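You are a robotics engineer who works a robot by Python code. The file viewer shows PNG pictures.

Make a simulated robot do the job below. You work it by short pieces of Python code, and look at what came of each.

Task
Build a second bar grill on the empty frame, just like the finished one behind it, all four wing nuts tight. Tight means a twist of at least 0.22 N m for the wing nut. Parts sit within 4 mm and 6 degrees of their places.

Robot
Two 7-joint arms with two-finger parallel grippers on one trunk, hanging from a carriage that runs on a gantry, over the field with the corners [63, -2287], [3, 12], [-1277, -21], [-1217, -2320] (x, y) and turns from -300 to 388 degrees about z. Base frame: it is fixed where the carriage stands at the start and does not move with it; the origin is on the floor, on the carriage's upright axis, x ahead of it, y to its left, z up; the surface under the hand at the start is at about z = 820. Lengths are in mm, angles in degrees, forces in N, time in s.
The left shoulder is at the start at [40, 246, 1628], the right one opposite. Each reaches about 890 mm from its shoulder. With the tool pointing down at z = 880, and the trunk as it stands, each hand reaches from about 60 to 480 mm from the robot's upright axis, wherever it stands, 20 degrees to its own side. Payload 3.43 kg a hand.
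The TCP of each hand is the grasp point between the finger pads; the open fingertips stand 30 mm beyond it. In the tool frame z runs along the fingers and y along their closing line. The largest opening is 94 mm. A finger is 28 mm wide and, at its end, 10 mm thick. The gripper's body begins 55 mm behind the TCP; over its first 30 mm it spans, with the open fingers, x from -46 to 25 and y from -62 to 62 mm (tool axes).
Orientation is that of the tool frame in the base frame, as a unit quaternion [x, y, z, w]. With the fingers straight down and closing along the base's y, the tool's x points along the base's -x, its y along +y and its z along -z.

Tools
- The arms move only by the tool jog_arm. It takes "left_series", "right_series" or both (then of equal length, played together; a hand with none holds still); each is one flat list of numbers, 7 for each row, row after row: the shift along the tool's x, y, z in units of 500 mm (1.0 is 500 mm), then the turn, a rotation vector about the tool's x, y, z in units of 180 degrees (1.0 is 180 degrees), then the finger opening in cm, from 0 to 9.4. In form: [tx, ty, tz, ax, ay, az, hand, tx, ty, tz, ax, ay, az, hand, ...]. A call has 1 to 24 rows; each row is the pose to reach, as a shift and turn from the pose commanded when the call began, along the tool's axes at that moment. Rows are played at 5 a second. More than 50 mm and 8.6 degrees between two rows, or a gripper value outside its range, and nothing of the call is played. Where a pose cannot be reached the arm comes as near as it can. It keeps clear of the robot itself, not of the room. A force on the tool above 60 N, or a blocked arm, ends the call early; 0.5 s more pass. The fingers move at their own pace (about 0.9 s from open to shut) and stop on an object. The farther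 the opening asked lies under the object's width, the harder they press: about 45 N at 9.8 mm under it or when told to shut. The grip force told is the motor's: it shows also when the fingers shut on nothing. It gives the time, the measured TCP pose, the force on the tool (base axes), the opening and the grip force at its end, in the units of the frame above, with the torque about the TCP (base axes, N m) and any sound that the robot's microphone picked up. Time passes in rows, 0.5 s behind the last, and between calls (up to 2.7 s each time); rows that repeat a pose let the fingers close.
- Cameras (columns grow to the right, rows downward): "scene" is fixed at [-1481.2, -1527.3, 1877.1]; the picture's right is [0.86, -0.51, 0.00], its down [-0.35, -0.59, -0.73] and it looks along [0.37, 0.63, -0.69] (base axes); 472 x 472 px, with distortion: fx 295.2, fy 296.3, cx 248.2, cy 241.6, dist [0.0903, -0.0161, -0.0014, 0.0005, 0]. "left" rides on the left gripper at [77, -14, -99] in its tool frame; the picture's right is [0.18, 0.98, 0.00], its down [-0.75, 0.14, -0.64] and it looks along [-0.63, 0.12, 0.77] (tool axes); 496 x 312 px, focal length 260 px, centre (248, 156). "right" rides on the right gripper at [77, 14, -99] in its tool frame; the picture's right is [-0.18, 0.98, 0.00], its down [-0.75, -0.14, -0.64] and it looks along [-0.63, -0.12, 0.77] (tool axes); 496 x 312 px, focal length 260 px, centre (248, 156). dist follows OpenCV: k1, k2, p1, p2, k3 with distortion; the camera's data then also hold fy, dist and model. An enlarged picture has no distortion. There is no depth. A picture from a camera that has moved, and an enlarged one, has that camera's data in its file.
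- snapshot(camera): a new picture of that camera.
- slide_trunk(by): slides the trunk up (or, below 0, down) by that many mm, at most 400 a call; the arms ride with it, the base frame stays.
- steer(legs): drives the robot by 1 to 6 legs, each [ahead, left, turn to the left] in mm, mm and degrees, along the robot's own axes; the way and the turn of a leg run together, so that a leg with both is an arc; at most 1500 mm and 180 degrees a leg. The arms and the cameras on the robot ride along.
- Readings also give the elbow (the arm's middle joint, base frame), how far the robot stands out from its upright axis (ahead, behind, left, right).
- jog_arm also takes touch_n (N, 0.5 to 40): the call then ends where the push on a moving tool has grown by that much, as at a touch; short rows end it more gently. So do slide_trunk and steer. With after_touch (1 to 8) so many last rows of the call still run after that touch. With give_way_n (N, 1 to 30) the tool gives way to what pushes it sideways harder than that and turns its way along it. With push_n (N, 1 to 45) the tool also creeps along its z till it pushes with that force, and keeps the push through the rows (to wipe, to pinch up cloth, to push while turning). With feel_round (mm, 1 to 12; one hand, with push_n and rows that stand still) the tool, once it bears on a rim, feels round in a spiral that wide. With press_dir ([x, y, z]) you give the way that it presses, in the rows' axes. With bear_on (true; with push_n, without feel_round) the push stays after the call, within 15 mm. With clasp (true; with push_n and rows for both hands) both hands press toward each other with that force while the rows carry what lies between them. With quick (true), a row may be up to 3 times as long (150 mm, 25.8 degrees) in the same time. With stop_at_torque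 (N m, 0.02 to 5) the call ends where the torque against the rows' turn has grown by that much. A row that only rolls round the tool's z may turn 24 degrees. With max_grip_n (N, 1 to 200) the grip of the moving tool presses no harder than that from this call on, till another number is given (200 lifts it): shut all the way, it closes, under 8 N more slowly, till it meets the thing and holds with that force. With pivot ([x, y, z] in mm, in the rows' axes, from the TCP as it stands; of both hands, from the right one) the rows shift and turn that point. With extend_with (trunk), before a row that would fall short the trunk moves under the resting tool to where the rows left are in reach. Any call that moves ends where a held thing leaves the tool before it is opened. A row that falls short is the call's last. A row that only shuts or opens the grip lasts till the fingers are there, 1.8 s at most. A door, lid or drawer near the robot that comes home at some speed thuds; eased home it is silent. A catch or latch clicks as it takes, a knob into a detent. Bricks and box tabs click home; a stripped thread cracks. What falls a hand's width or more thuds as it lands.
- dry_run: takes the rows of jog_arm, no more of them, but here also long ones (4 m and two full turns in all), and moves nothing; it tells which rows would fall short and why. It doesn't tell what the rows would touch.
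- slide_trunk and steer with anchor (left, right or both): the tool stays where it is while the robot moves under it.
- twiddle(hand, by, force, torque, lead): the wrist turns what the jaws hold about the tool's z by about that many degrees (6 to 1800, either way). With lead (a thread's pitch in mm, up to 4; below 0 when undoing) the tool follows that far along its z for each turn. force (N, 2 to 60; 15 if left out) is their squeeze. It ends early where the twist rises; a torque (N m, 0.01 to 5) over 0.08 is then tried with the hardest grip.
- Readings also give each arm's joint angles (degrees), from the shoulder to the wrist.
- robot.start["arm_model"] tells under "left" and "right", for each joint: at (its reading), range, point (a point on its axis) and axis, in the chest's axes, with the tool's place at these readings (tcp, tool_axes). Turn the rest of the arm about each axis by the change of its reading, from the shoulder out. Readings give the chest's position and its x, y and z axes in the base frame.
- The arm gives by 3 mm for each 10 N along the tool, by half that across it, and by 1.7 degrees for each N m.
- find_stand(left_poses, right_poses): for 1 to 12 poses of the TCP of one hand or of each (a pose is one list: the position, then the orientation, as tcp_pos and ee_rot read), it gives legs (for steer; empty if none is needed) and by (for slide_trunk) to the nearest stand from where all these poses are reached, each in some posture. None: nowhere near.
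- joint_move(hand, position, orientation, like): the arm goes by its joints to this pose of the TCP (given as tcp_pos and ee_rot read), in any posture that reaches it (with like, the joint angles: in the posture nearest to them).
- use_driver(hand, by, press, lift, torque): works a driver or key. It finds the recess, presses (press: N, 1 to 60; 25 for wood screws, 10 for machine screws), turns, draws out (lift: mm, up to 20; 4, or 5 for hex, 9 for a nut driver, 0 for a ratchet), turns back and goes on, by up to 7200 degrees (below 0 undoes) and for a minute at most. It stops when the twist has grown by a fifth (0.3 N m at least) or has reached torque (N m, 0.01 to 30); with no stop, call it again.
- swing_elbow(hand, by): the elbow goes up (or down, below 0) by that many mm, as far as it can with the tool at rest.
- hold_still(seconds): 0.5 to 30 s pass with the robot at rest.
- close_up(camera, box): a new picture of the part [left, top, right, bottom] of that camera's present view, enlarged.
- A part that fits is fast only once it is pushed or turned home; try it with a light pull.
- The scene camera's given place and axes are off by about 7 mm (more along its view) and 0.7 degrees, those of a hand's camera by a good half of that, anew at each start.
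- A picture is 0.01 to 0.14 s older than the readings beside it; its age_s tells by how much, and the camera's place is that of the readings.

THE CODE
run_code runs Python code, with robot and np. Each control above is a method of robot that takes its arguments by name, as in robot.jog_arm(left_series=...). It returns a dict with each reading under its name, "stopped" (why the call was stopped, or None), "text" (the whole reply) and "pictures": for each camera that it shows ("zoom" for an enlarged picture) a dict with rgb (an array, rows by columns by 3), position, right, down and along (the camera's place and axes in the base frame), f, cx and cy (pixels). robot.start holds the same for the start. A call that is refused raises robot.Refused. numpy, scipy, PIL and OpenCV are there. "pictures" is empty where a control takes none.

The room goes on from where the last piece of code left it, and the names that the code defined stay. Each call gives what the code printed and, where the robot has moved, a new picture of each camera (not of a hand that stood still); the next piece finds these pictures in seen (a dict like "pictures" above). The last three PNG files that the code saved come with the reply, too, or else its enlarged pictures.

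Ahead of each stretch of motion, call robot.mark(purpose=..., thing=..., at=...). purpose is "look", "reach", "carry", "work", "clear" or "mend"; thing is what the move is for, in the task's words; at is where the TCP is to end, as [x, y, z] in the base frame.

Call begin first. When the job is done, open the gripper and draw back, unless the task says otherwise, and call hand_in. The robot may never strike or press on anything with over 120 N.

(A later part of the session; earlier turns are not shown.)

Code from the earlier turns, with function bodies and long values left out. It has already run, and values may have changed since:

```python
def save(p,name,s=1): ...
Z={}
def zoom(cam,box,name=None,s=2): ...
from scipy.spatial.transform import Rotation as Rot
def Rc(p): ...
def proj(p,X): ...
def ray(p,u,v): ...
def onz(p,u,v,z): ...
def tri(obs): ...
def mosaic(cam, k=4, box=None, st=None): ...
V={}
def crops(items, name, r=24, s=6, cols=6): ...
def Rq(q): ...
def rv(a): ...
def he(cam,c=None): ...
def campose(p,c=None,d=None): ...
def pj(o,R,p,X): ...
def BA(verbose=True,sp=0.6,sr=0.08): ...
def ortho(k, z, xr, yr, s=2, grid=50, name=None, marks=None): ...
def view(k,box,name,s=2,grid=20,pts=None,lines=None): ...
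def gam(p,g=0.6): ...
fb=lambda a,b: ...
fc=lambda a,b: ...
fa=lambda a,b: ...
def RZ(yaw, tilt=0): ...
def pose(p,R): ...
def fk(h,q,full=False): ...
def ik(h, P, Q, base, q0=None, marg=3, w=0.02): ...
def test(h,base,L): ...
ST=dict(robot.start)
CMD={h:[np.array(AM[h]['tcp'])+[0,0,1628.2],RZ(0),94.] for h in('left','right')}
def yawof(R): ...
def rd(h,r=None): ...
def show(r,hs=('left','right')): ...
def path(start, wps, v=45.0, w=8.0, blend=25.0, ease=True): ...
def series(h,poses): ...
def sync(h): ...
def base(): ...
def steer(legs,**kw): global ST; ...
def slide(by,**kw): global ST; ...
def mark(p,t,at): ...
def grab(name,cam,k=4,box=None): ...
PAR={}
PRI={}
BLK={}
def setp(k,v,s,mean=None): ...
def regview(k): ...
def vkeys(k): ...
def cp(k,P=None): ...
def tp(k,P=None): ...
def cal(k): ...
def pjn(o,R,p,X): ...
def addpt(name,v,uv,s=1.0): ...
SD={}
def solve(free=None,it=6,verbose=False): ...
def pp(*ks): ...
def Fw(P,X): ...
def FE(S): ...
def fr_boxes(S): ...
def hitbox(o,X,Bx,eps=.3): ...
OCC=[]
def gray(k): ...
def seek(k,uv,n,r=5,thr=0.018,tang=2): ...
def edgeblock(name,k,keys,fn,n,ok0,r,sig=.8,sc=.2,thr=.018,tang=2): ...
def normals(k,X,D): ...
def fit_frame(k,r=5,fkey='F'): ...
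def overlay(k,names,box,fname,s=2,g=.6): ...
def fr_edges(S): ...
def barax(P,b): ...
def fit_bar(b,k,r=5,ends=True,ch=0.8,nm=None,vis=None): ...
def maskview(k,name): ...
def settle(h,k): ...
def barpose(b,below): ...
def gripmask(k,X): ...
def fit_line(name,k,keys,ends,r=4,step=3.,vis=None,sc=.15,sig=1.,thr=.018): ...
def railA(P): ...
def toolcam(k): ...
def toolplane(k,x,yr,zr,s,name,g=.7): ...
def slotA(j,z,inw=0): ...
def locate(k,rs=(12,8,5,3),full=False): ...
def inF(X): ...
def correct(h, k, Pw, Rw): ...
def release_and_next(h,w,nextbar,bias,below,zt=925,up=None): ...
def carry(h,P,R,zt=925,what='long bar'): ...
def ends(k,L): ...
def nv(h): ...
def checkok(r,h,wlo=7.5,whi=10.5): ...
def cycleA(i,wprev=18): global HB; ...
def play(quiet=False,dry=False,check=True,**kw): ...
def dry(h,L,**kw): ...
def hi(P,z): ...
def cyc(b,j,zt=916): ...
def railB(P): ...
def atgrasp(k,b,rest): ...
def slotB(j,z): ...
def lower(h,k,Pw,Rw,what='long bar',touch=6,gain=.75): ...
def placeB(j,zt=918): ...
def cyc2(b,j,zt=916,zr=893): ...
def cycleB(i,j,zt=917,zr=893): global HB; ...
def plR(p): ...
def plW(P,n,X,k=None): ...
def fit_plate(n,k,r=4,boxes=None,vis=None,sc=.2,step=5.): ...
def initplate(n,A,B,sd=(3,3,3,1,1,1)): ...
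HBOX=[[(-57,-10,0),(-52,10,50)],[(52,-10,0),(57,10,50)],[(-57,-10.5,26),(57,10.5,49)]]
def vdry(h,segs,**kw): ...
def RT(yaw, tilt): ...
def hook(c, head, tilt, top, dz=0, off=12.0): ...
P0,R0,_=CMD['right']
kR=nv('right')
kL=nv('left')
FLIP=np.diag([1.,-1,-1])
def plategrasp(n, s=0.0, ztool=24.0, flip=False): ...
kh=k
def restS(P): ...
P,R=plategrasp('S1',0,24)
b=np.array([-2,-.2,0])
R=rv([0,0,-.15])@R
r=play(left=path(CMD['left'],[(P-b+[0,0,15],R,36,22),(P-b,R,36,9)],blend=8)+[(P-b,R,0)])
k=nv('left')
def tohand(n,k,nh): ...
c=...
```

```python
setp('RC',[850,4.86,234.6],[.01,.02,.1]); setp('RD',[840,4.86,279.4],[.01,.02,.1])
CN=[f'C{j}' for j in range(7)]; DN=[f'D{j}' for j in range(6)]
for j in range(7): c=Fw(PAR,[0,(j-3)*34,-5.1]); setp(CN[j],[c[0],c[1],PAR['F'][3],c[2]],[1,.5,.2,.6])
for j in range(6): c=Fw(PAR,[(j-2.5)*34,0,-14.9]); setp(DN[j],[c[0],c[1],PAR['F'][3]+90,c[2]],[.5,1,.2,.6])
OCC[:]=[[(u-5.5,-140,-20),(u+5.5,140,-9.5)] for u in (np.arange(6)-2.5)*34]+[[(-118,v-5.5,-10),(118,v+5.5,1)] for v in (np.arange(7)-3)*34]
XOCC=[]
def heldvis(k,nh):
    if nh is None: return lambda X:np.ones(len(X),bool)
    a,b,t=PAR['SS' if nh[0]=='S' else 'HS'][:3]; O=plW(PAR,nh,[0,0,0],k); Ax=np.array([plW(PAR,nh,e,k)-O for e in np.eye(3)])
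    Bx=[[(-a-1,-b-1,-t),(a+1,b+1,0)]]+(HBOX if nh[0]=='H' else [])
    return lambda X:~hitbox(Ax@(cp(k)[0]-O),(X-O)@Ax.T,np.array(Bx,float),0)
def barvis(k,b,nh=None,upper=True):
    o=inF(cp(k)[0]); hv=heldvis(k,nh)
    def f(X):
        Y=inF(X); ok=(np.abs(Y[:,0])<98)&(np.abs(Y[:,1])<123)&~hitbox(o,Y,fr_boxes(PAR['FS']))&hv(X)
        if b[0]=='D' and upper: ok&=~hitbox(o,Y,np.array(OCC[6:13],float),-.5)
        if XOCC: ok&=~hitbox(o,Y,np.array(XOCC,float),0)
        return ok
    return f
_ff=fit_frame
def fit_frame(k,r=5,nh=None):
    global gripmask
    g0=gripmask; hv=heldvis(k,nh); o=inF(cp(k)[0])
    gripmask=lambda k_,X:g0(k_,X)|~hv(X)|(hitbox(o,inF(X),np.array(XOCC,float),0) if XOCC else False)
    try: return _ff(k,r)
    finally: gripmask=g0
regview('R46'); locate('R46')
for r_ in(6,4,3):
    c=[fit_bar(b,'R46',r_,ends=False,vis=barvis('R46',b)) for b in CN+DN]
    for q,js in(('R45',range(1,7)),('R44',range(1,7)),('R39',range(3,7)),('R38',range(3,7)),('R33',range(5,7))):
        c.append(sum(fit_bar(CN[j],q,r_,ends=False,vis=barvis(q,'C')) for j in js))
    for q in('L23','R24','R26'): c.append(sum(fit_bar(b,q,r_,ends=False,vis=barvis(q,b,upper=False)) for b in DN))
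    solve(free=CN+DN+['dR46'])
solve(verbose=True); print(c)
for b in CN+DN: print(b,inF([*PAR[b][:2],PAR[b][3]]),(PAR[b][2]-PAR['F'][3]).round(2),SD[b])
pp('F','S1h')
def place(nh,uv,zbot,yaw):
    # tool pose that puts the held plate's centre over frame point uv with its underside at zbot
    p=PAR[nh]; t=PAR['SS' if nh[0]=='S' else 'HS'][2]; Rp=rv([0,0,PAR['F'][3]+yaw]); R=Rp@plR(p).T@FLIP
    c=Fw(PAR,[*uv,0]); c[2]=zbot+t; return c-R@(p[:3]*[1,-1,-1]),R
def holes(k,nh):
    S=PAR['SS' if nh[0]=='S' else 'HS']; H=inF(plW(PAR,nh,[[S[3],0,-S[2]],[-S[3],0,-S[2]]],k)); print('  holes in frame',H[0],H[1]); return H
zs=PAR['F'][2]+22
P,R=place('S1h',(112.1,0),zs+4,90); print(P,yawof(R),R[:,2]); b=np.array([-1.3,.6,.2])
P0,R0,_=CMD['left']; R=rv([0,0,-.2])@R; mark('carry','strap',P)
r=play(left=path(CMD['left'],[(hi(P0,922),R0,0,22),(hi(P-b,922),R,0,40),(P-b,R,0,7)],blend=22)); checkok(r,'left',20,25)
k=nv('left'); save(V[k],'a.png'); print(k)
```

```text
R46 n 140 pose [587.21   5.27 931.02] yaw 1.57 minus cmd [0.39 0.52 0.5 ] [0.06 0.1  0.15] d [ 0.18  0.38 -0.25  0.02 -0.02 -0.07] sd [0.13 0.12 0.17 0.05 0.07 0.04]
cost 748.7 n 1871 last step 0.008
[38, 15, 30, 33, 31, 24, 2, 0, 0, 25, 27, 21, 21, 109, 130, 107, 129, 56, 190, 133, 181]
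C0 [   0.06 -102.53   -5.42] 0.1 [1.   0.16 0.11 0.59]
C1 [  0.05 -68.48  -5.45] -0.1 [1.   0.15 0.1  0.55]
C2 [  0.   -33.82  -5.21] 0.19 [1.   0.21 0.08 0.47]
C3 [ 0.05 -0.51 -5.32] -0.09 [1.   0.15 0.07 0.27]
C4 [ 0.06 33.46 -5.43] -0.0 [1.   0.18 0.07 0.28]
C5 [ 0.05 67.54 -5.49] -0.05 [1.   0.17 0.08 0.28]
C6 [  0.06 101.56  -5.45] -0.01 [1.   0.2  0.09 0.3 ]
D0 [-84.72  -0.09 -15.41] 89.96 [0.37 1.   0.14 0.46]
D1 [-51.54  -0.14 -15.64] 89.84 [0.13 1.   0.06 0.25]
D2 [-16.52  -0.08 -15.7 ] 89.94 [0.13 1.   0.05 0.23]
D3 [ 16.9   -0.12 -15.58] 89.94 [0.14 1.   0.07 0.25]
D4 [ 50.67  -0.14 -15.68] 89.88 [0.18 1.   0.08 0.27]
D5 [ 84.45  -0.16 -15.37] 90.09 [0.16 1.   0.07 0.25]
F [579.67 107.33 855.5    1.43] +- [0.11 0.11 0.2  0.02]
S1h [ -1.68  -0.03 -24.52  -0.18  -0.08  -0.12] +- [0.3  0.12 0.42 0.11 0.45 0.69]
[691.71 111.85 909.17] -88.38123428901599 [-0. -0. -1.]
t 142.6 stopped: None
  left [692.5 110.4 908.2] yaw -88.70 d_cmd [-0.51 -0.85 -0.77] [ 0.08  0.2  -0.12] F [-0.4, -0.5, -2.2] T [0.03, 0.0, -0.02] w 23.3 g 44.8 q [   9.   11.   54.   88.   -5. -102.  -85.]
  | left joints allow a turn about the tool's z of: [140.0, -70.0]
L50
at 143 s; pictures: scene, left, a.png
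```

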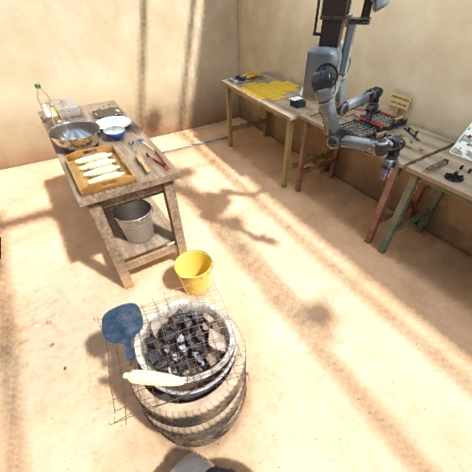

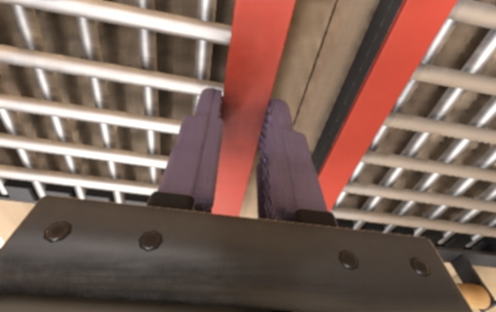

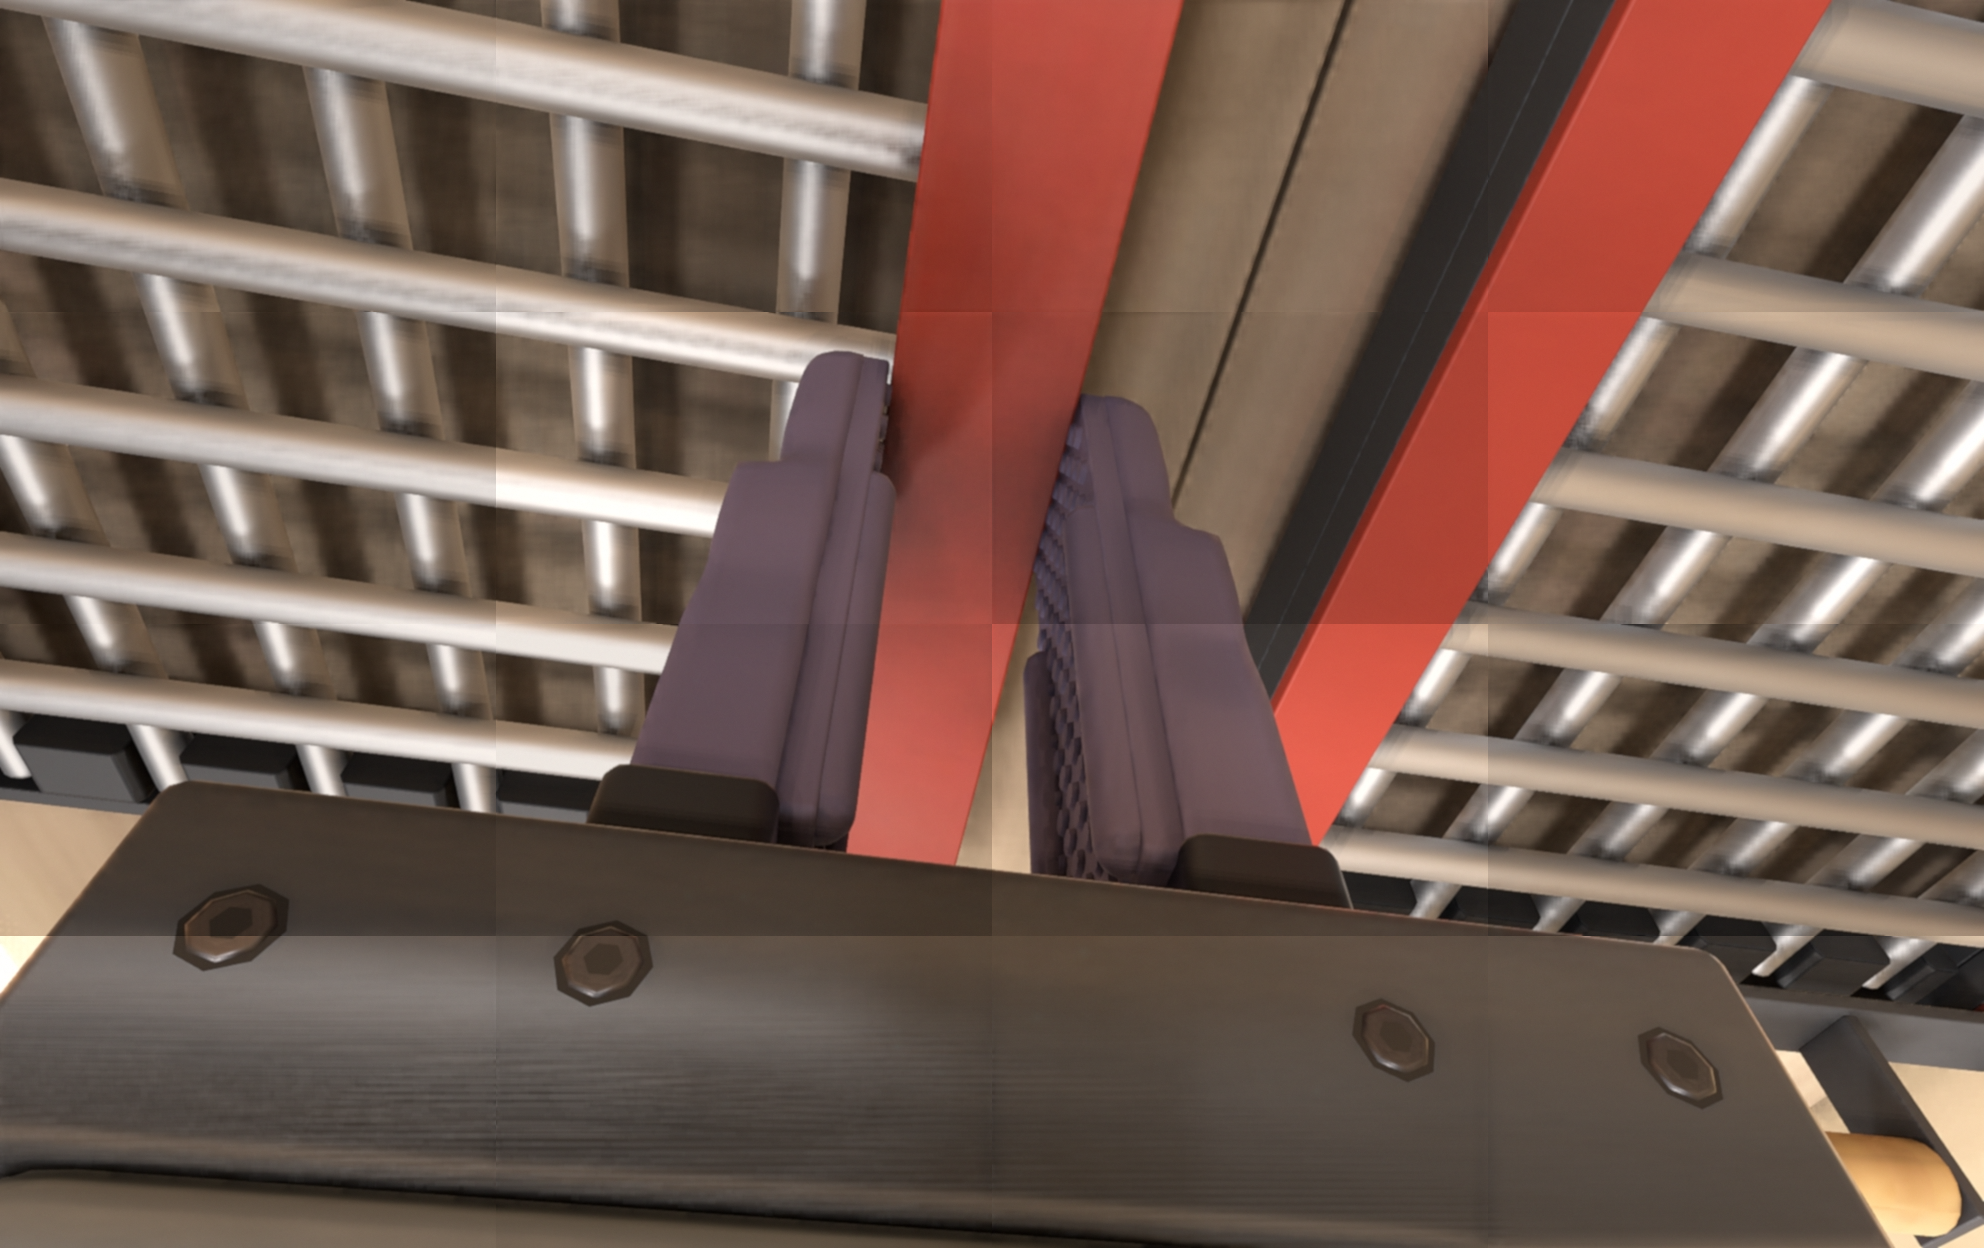

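```python
for b in CN: PRI[b]=(PRI[b][0],np.array([1,3,1,8.]))
for b in DN: PRI[b]=(PRI[b][0],np.array([3,1,1,8.]))
def locate2(k,nh,rs=(10,6,4,3),boxes=None):
    regview(k)
    for r_ in rs:
        c=[int(fit_frame(k,r_,nh)),sum(fit_bar(b,k,r_*1.2,ends=False,vis=barvis(k,b,nh)) for b in CN),sum(fit_bar(b,k,r_*1.2,ends=False,vis=barvis(k,b,nh)) for b in DN)]
        solve(free=['d'+k])
    if nh:
        for q in [q for q in BLK if isinstance(q,tuple) and q[0]=='e' and q[1]==nh]: del BLK[q]
        for r_ in rs: n=fit_plate(nh,k,r_,boxes); solve(free=[nh])
        c.append(n)
    T,R=tp(k); C=V[k]['cmd']
    print(k,c,'pose',T,'yaw %.2f'%yawof(R),'minus cmd',T-C[0],np.degrees(Rot.from_matrix(R@C[1].T).as_rotvec()),'d',PAR['d'+k]-PRI['d'+k][0],'sd',SD['d'+k])
    if nh: pp(nh); return holes(k,nh)
solve(verbose=True); pp('F','left','right')
H=locate2('L50','S1h'); print('studs',PAR['FS'][12:15])
overlay('L50',['frame','S1h']+CN+DN,[0,0,1400,900],'a',1.3,.8)
grab('S2v','scene'); p=cal('S2v')
st=Fw(PAR,[[112.1,135.15,22],[112.1,-135.15,22]]); hl=Fw(PAR,H+[0,0,3.17])
crops([('S2v',*proj(p,x),n) for x,n in zip([*st,*hl],['studL','studR','holeL','holeR'])],'b',r=30,s=7,cols=4)
```

```text
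cost 745.9 n 1871 last step 0.004
F [579.71 107.22 854.86   1.43] +- [0.14 0.15 0.52 0.02]
left [-2.03  3.45  4.04 -0.16  0.06  0.07] +- [0.17 0.11 0.52 0.02 0.03 0.03]
right [-1.03  3.14 -0.16 -0.24 -0.42  0.18] +- [0.16 0.17 0.52 0.02 0.03 0.03]
L50 [14, 140, 58, 28] pose [691.84 110.87 908.7 ] yaw -88.56 minus cmd [-1.17 -0.38 -0.27] [0.08 0.17 0.02] d [ 0.22 -0.08  0.32 -0.03 -0.04  0.08] sd [0.13 0.12 0.23 0.06 0.06 0.05]
S1h [ -1.68  -0.15 -24.74  -0.04   0.1   -0.05] +- [0.3  0.08 0.38 0.1  0.44 0.69]
  holes in frame [112.27 134.29  25.73] [ 112.11 -135.93   26.15]
studs [112.1  135.17  22.01]
at 143 s; pictures: a.png, b.png
```

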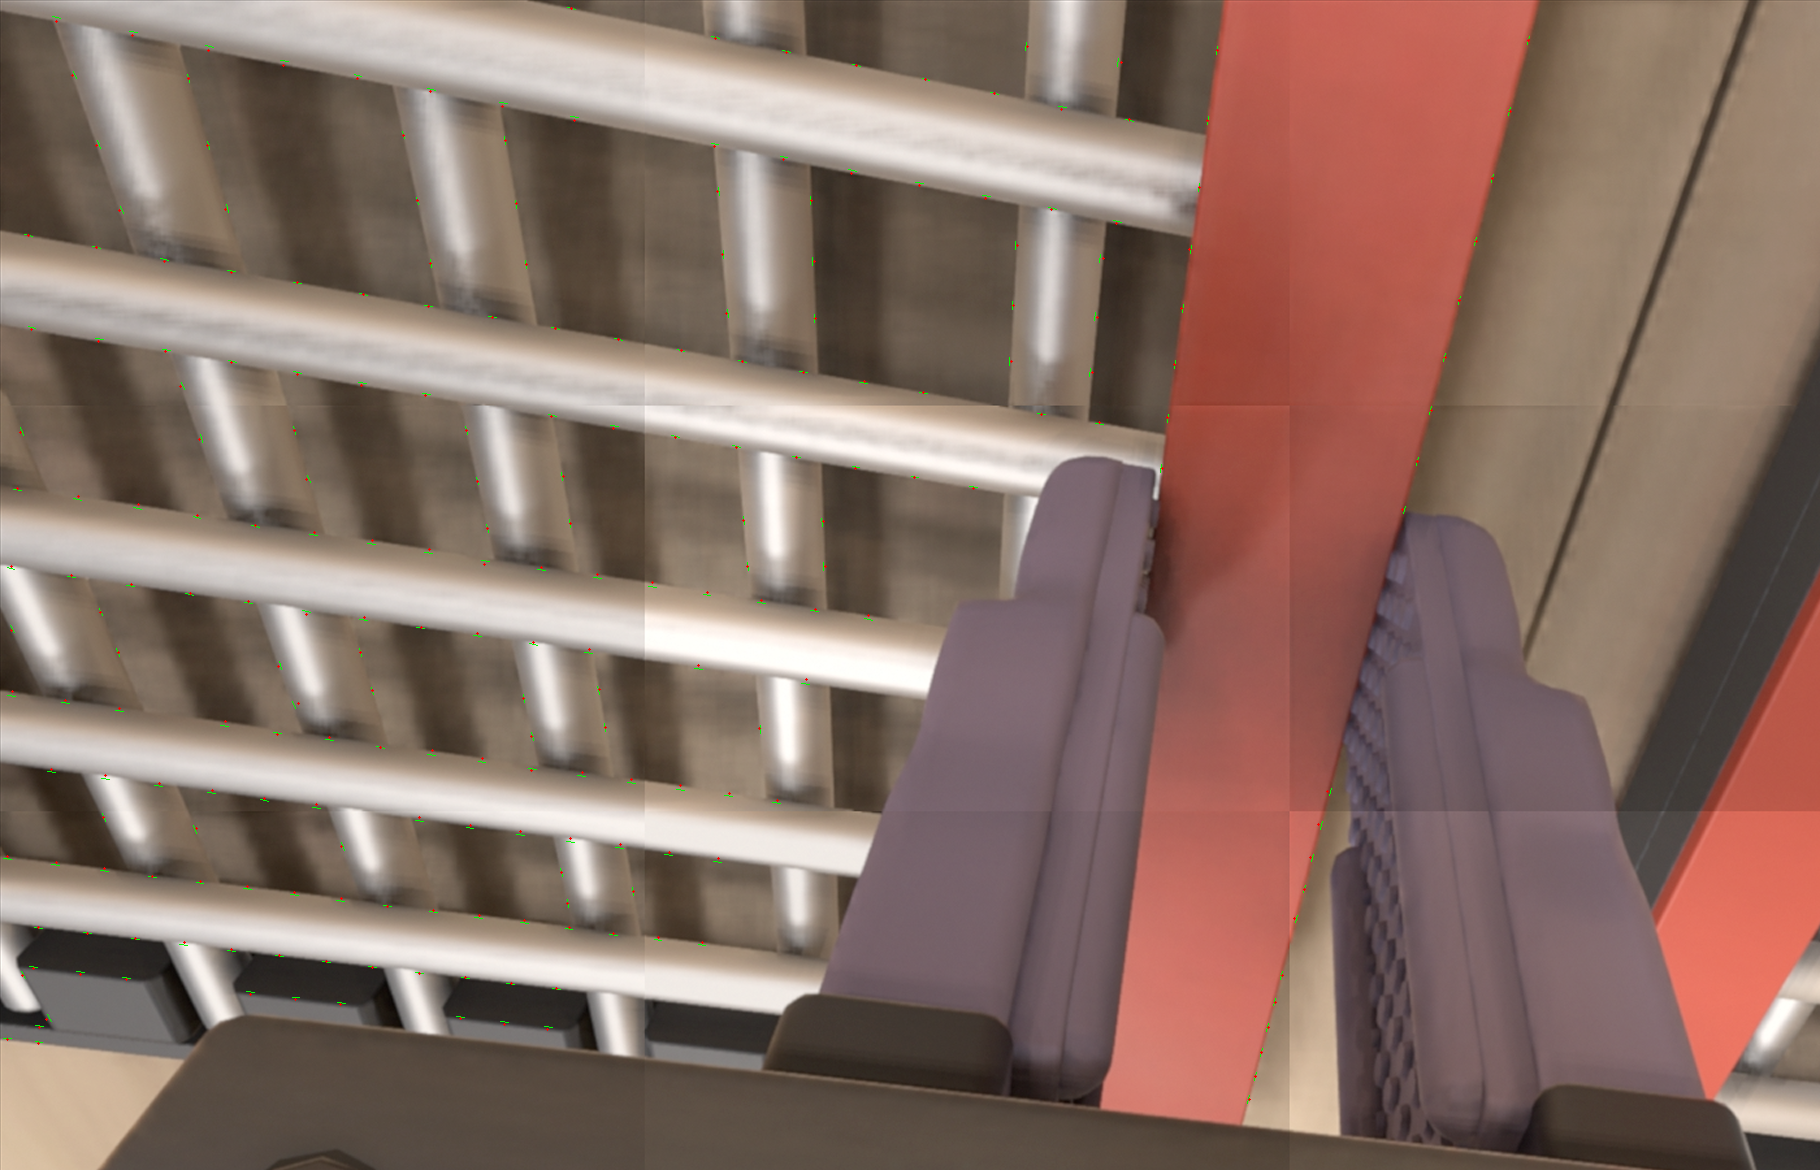

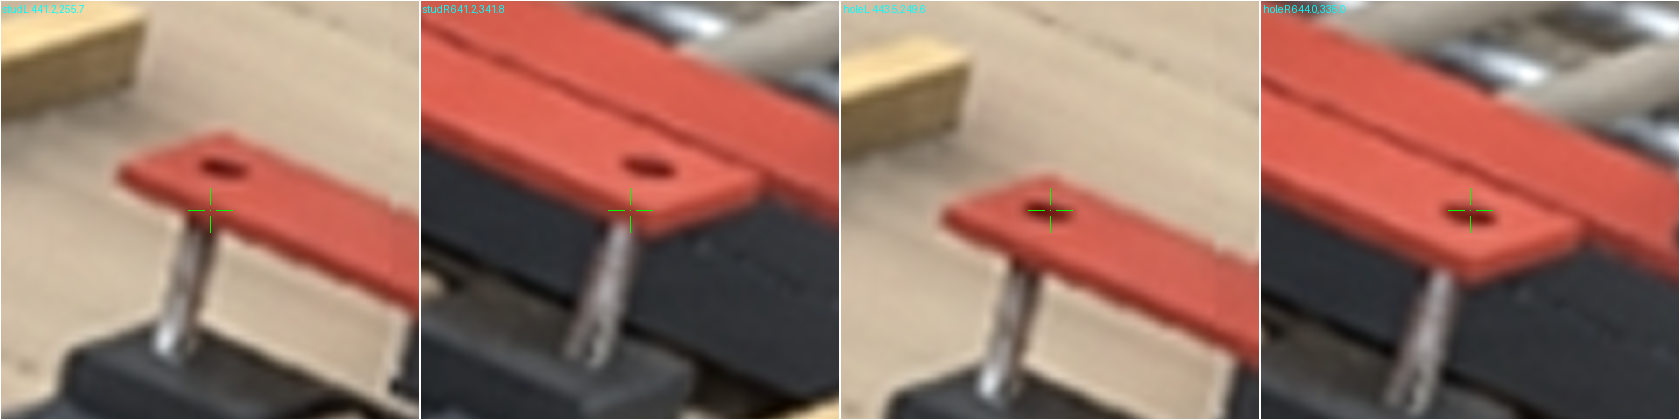

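```python
P0,R0,_=CMD['left']; d=np.array([0,.4,0]); dz=25.9-2.8
mark('carry','strap',P0+d-[0,0,dz])
rows=[(P0+d-[0,0,z],R0,0) for z in(1.5,3.5,5.5,8,12,16,20,dz)]
r=play(left=rows,touch_n=3.5)
k=nv('left'); H=locate2(k,'S1h',(8,5,3))
grab('S3v','scene'); p=cal('S3v'); crops([('S3v',*proj(p,x),n) for x,n in zip(st,['studL','studR'])],'b',r=40,s=7,cols=4)
```

```text
t 144.6 stopped: None
  left [693.1 112.5 885.3] yaw -88.70 d_cmd [ 0.09  0.85 -0.57] [ 0.08  0.2  -0.12] F [0.3, -0.3, -2.0] T [-0.02, 0.03, 0.0] w 23.3 g 44.6 q [  8.  11.  55.  85.  -5. -98. -85.]
  | left joints allow a turn about the tool's z of: [140.0, -320.0]
L51 [0, 105, 39, 28] pose [692.32 112.76 886.19] yaw -88.53 minus cmd [-0.69  1.11  0.31] [0.02 0.2  0.05] d [ 0.36 -0.3   0.6  -0.1   0.01  0.09] sd [0.12 0.12 0.22 0.07 0.07 0.06]
S1h [ -1.68  -0.05 -24.67  -0.14   0.02  -0.07] +- [0.3  0.08 0.38 0.1  0.44 0.69]
  holes in frame [112.84 136.14   3.3 ] [ 112.37 -134.08    3.67]
at 145 s; pictures: scene, left, b.png
```

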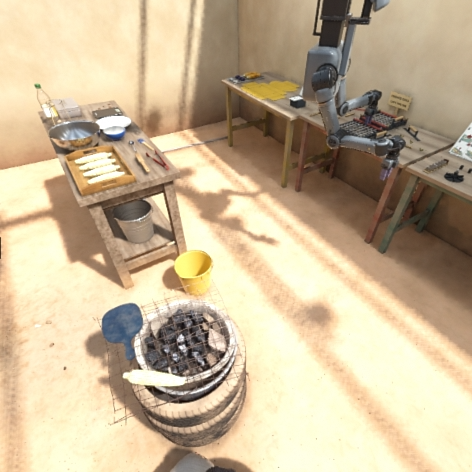

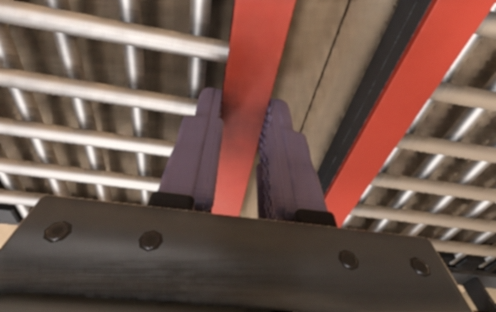

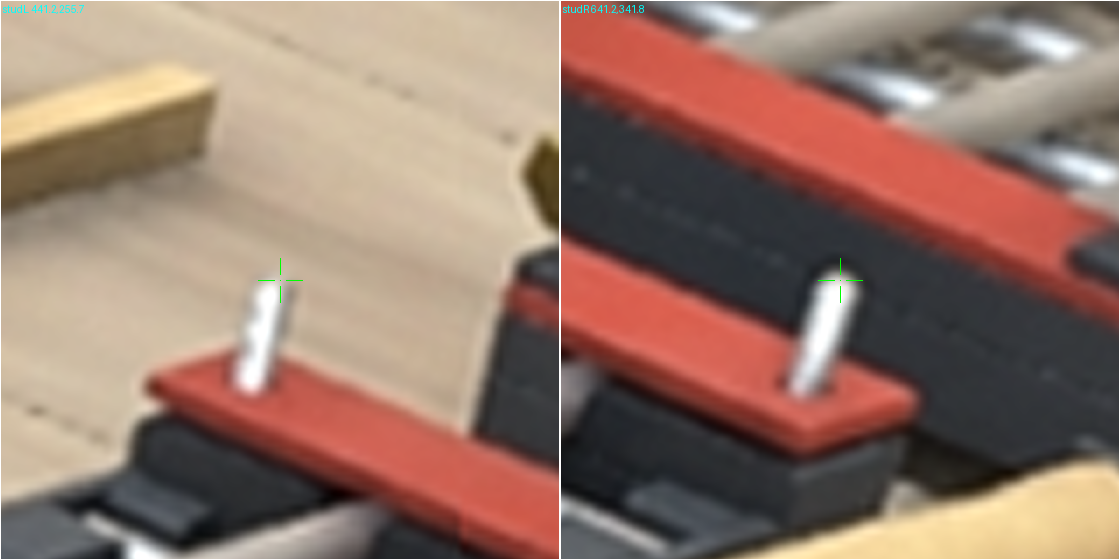

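```python
ZT=821.0
Cc=np.array([827.5,580.4,0]); th0=PAR['S2'][3]-90
def nt(th): return np.array([np.cos(np.radians(th)),np.sin(np.radians(th)),0]),np.array([-np.sin(np.radians(th)),np.cos(np.radians(th)),0])
n_,t_=nt(th0); c0=np.r_[PAR['S2'][:2],0]; d0=(c0-Cc)@n_; s0=(Cc-c0)@t_; print(th0,d0,s0)
def rake(f,dz=0.,back=0.):
    th=th0+(1.5-th0)*f; n,t=nt(th); c=Cc+(d0+(23.5-d0)*f)*n-(s0+(160-s0)*f)*t; tilt=47+(22-47)*f
    R=RT(th,-tilt); e=c+n*(11.9+3.2*np.tan(np.radians(tilt))+back); e[2]=ZT+dz
    return e-R@[14,0,30.],R,c
bs=(0,0,-54.1,1190); q=[0,63,70,30,-9,-45,26]
for a in[(0,45,10),(0,0,10),(0,),(.25,),(.5,),(.75,),(1,),(1,25,5)]:
    P,R,c=rake(*a); q,e,el=ik('left',P,R,bs,q0=q); print(a,P.round(),c[:2].round(),q.round(),e,el.round(),'cam z %.0f'%(P+R@[77,-14,-99.])[2])
for z in(851,900): q,e,el=ik('left',(856.5,360,z),RZ(-88.5),bs,q0=q); print(q.round(),e,el.round())
P0,R0,_=CMD['left']; Ph,Rh,_=rake(0,45,10); SL=188
chain=[((-54.3,1378),[(P0+[0,0,45],R0),(np.array([780,300,1010.]),RT(-30,-20)),(Ph+[0,0,SL],Rh)]),
 ((-54.3,1190),[rake(0,0,10)[:2]]+[rake(f)[:2] for f in(0,.25,.5,.75,1)]+[rake(1,25,5)[:2],((856.5,360,900),RZ(-88.5)),((856.5,360,851),RZ(-88.5)),((856.5,360,880),RZ(-88.5))])]
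vdry('left',chain)
```

```text
36.60390788187523 24.514744126292342 114.79108405883221
(0, 45, 10) [926. 511. 897.] [916. 503.] [ -0.  62.  65.  31.  -8. -45.  31.] 0.0 [ 483.  284. 1055.] cam z 908
(0, 0, 10) [926. 511. 852.] [916. 503.] [ 11.  66.  57.  14.  -4. -33.  26.] 0.0 [ 504.  269. 1080.] cam z 863
(0,) [918. 505. 852.] [916. 503.] [  1.  59.  63.  29.  -6. -40.  29.] 0.0 [ 479.  277. 1039.] cam z 863
(0.25,) [913. 483. 853.] [908. 480.] [  6.  56.  74.  34.  -8. -49.  11.] 0.0 [ 479.  267. 1028.] cam z 878
(0.5,) [903. 461. 854.] [895. 458.] [ 10.  55.  80.  37.  -9. -59.  -3.] 0.0 [ 483.  256. 1024.] cam z 892
(0.75,) [889. 440. 854.] [877. 438.] [ 13.  54.  82.  40.  -9. -68. -14.] 0.0 [ 485.  247. 1020.] cam z 905
(1,) [870. 421. 854.] [855. 421.] [ 15.  52.  83.  44.  -9. -78. -22.] 0.0 [ 486.  239. 1015.] cam z 917
(1, 25, 5) [875. 422. 879.] [855. 421.] [ 16.  54.  82.  44.  -9. -80. -22.] 0.0 [ 491.  241. 1025.] cam z 942
[  27.   62.   60.   24.   -9.  -89. -102.] 0.0 [ 519.  234. 1076.]
[  27.   61.   62.   33.   -9.  -98. -102.] 0.0 [ 519.  232. 1072.]
13 every row is in reach
at 145 s; pictures: scene
```

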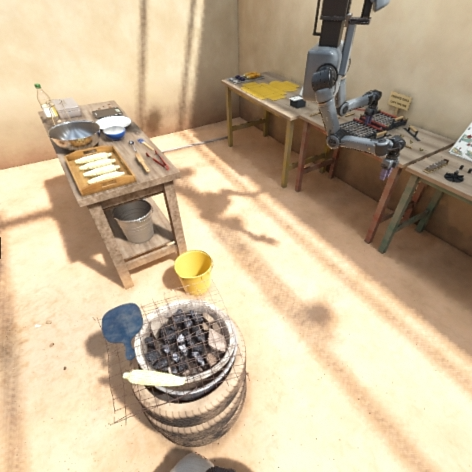

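```python
P0,R0,_=CMD['left']; mark('clear','strap',P0)
play(left=[(P0,R0,33)],quiet=True)
SL=193; Ph,Rh,_=rake(0,45,6); mark('reach','strap',Ph)
pl=path(CMD['left'],[(P0+[0,0,14],R0,33,16),(P0+[5,10,55],R0,40,30),(np.array([770,300,1005.]),RT(-30,-18),65),(Ph+[0,0,SL],Rh,80)],blend=40)
r=play(left=pl); print(ST['left_elbow'])
kh=nv('left'); save(V[kh],'a.png',.7); grab('S4v','scene'); save(V['S4v'],'b.png')
```

```text
t 149.8 stopped: None
  left [ 919.7  509.6 1089.9] yaw 36.90 d_cmd [-3.1  1.4  0.2] [ 0.11 -0.04  0.29] F [0.7, -0.2, -0.2] T [0.0, -0.01, 0.0] w 79.3 g 0.1 q [ 32.  58.  82.  32.  26. -38. -33.]
  | left joints allow a turn about the tool's z of: [310.0, -350.0]
[519.4, 223.2, 1252.6]
at 150 s; pictures: scene, left, a.png, b.png
```

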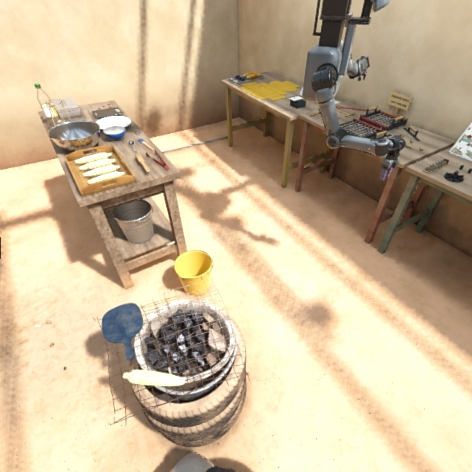

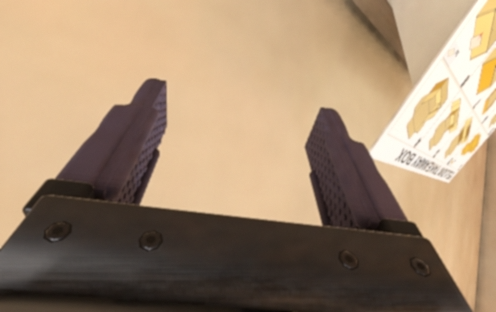

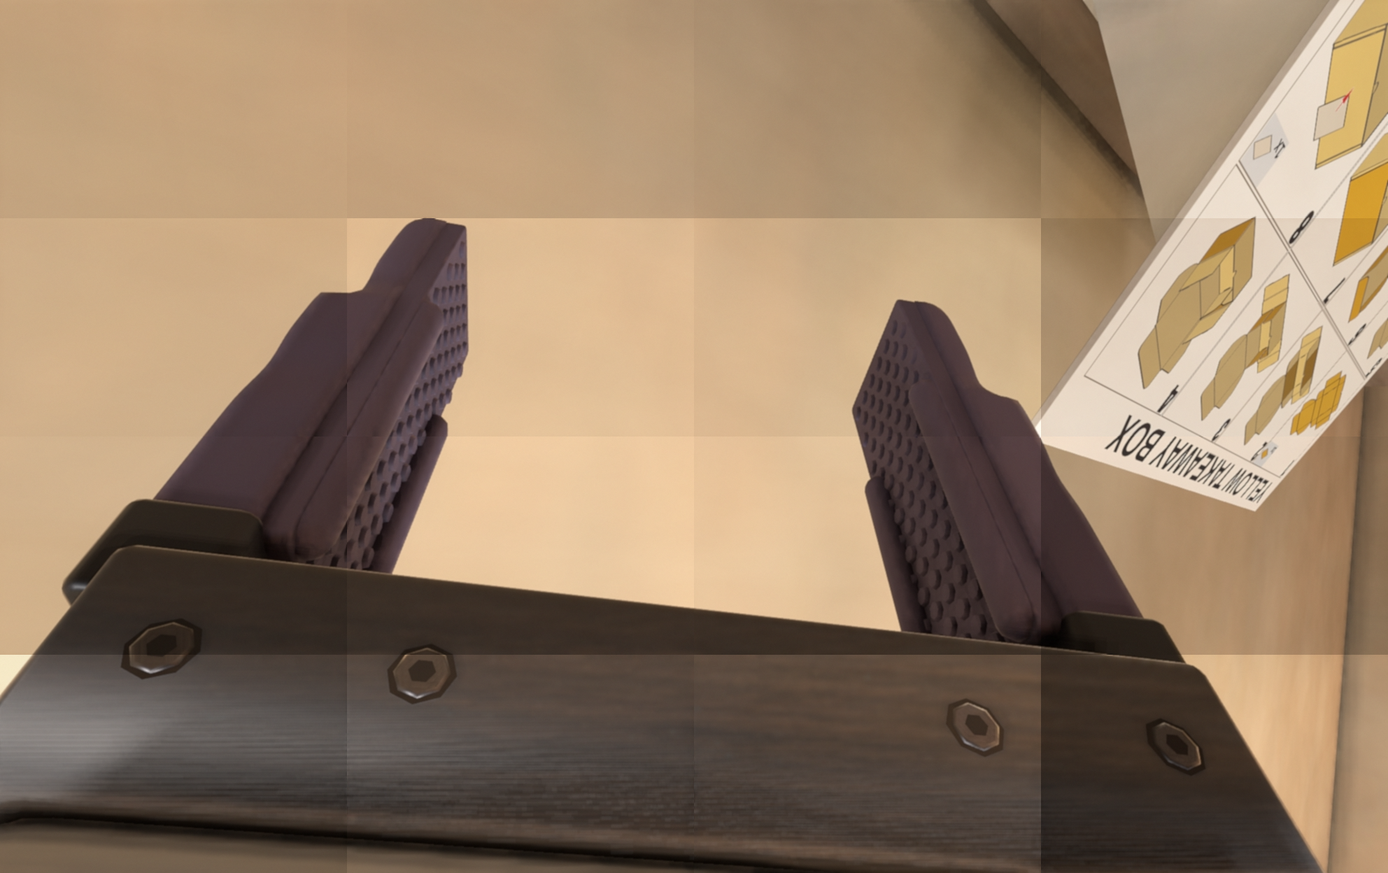

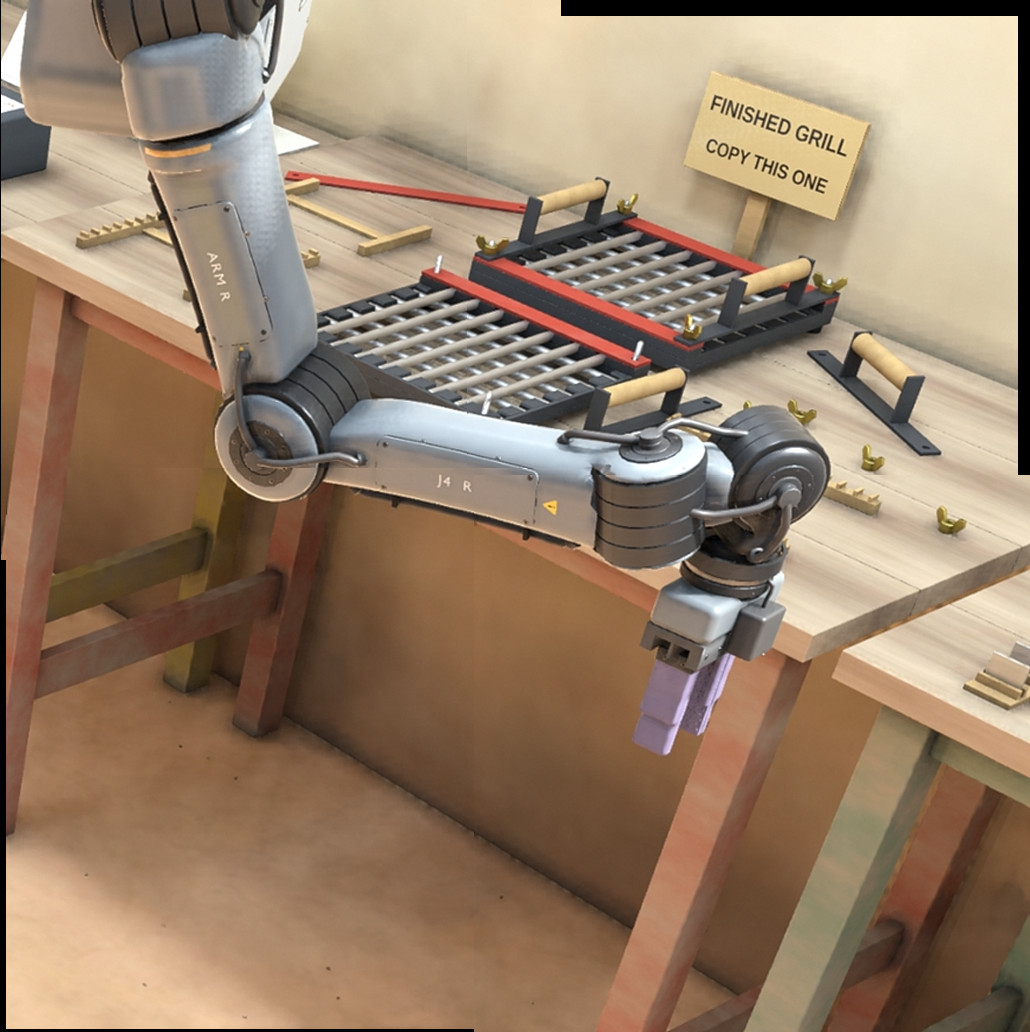

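```python
mark('reach','strap',Ph)
r=slide(-SL); print(ST['left_elbow'])
kh=nv('left'); save(V[kh],'a.png',.8); zoom('scene',[325,75,375,125],'b');
```

```text
t 152.7 stopped: None
  left [920.4 509.7 898.4] yaw 36.76 d_cmd [-2.4  1.5  1.7] [ 0.06 -0.06  0.15] F [-0.2, 0.0, 0.4] T [0.01, 0.02, 0.01] w 79.3 g 0.0 q [ 33.  58.  83.  32.  27. -37. -35.]
  right [  71.4 -583.8  738.7] yaw -81.89 d_cmd [ 1.  -1.2  1.8] [0. 0. 0.] F [-0.1, -0.1, 0.8] T [0.01, -0.01, -0.01] w 36.4 g 0.1 q [  19.   -6.   21.   86.  -44. -107.   52.]
(0.5, 3.0, -54.3, 1184.6)
[517.5, 222.2, 1061.3]
at 153 s; pictures: scene, right, left, a.png, b.png
```

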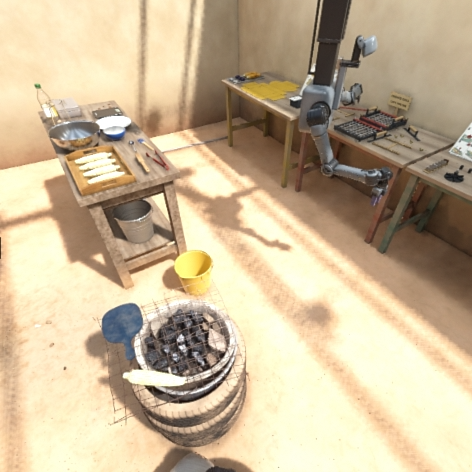

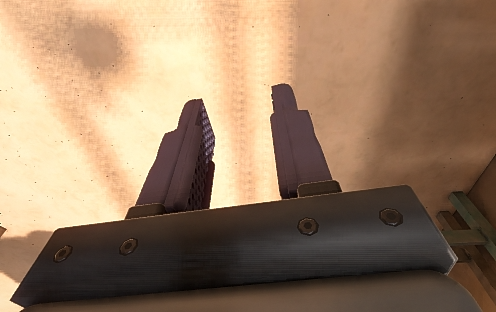

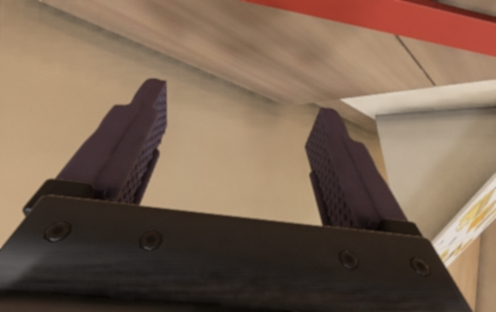

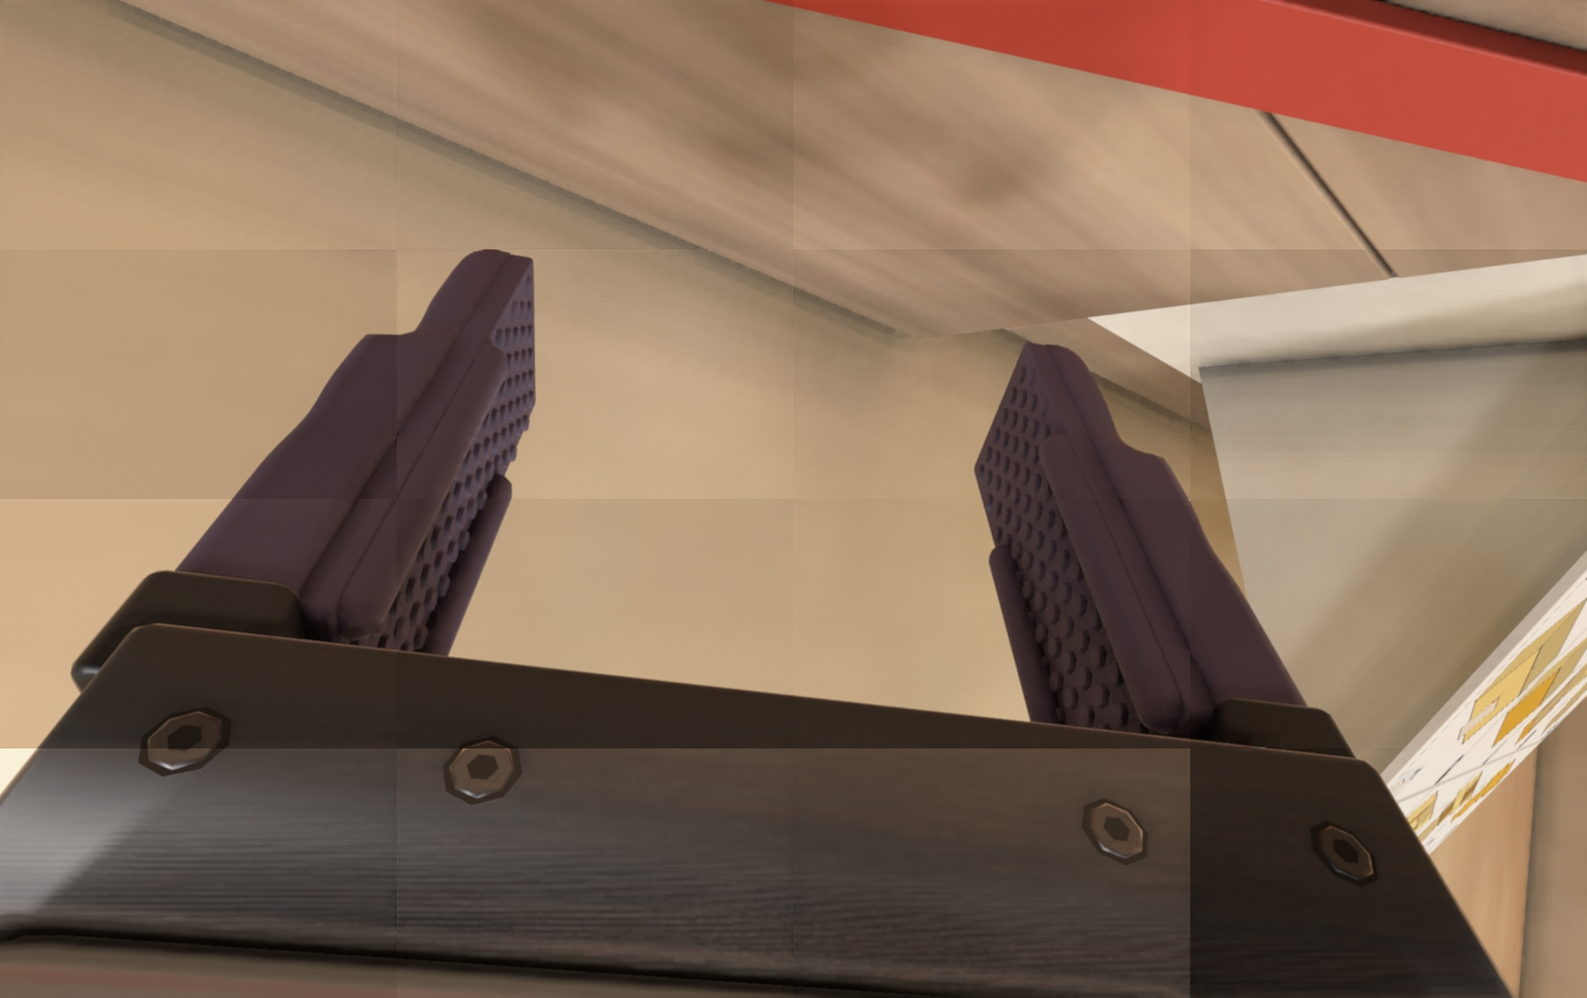

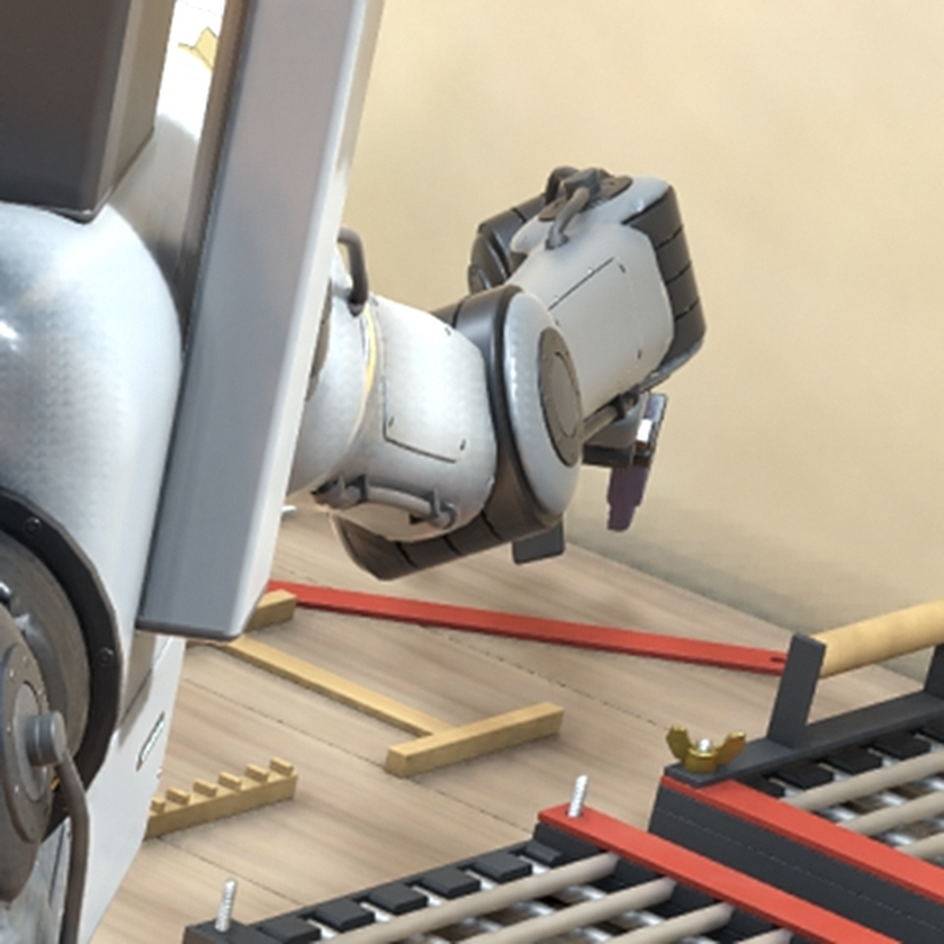

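```python
zz=Z['b']; V['tmp']=dict(zz,cam='scene'); p=cal('tmp'); regview(kh); T,R=tp(kh); cam=cp(kh)[0]
print(cam,proj(p,cam)*2,proj(p,cam-[0,0,10])*2,'tip',proj(p,T+R@[14,-45,30])*2)
for q in [q for q in BLK if isinstance(q,tuple) and q[0]=='e' and q[1]=='S1h']: del BLK[q]
for r_ in(12,7,4): c=fit_plate('S2',kh,r_); solve(free=['d'+kh,'S2'])
print(c); pp('S2'); print(PAR['d'+kh]-PRI['d'+kh][0],tp(kh)[0]-CMD['left'][0])
b=np.array([-2.6,1.5,1.]); 
Pd,Rd,_=rake(0,0,6)
play(left=path(CMD['left'],[(Pd-b-[0,0,3],Rd,80)],v=5,ease=False),dry=True)
```

```text
[829.7  428.38 907.38] [528.76 528.49] [523.85 549.79] tip [615.68 534.24]
43
S2 [915.71 502.92 824.71 126.54  -0.06   0.01] +- [0.19 0.17 0.15 0.08 0.04 0.05]
[ 0.38  0.28  0.75 -0.08 -0.11  0.09] [-2.41  1.06  1.72]
10 rows: every row is in reach
at 153 s; pictures: scene
```

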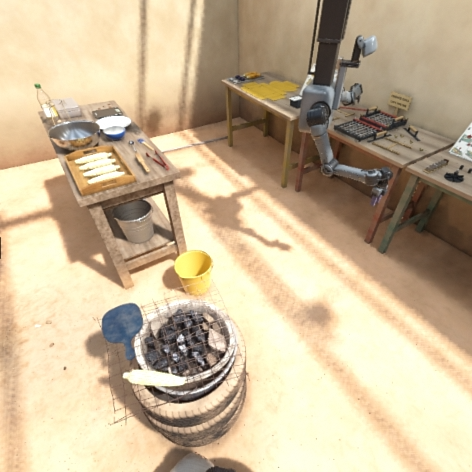

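```python
ZT=821.5; b=np.array([-2.4,1.2,1.3])
Pd,Rd,_=rake(0,0,6); Rd=rv([0,0,-.2])@Rd; mark('reach','strap',Pd)
r=play(left=[(Pd-b+[0,0,z],Rd,80) for z in(40,35,30,25,20,15,10,6,3,1.2,0)],touch_n=6)
k=nv('left'); regview(k)
for r_ in(12,7,4): c=fit_plate('S2',k,r_); solve(free=['d'+k])
T,R=tp(k); print(c,PAR['d'+k]-PRI['d'+k][0],T-CMD['left'][0],'tips',T+R@[14,-45,30],T+R@[14,45,30]); overlay(k,['S2'],[0,0,1984,900],'a',1,.7)
```

```text
t 155.4 stopped: None
  left [922.5 507.1 851.5] yaw 36.71 d_cmd [-2.7  0.1  0.6] [-0.04 -0.09  0.31] F [-0.2, -0.3, -0.7] T [-0.01, -0.01, -0.02] w 79.3 g 0.1 q [ 30.  62.  85.  17.  22. -28. -28.]
  | left joints allow a turn about the tool's z of: [250.0, -210.0]
125 [ 1.    0.74  0.25 -0.14  0.08  0.04] [-2.13  0.86  0.29] tips [959.96 479.13 820.61] [906.07 551.21 820.33]
at 155 s; pictures: scene, left, a.png
```

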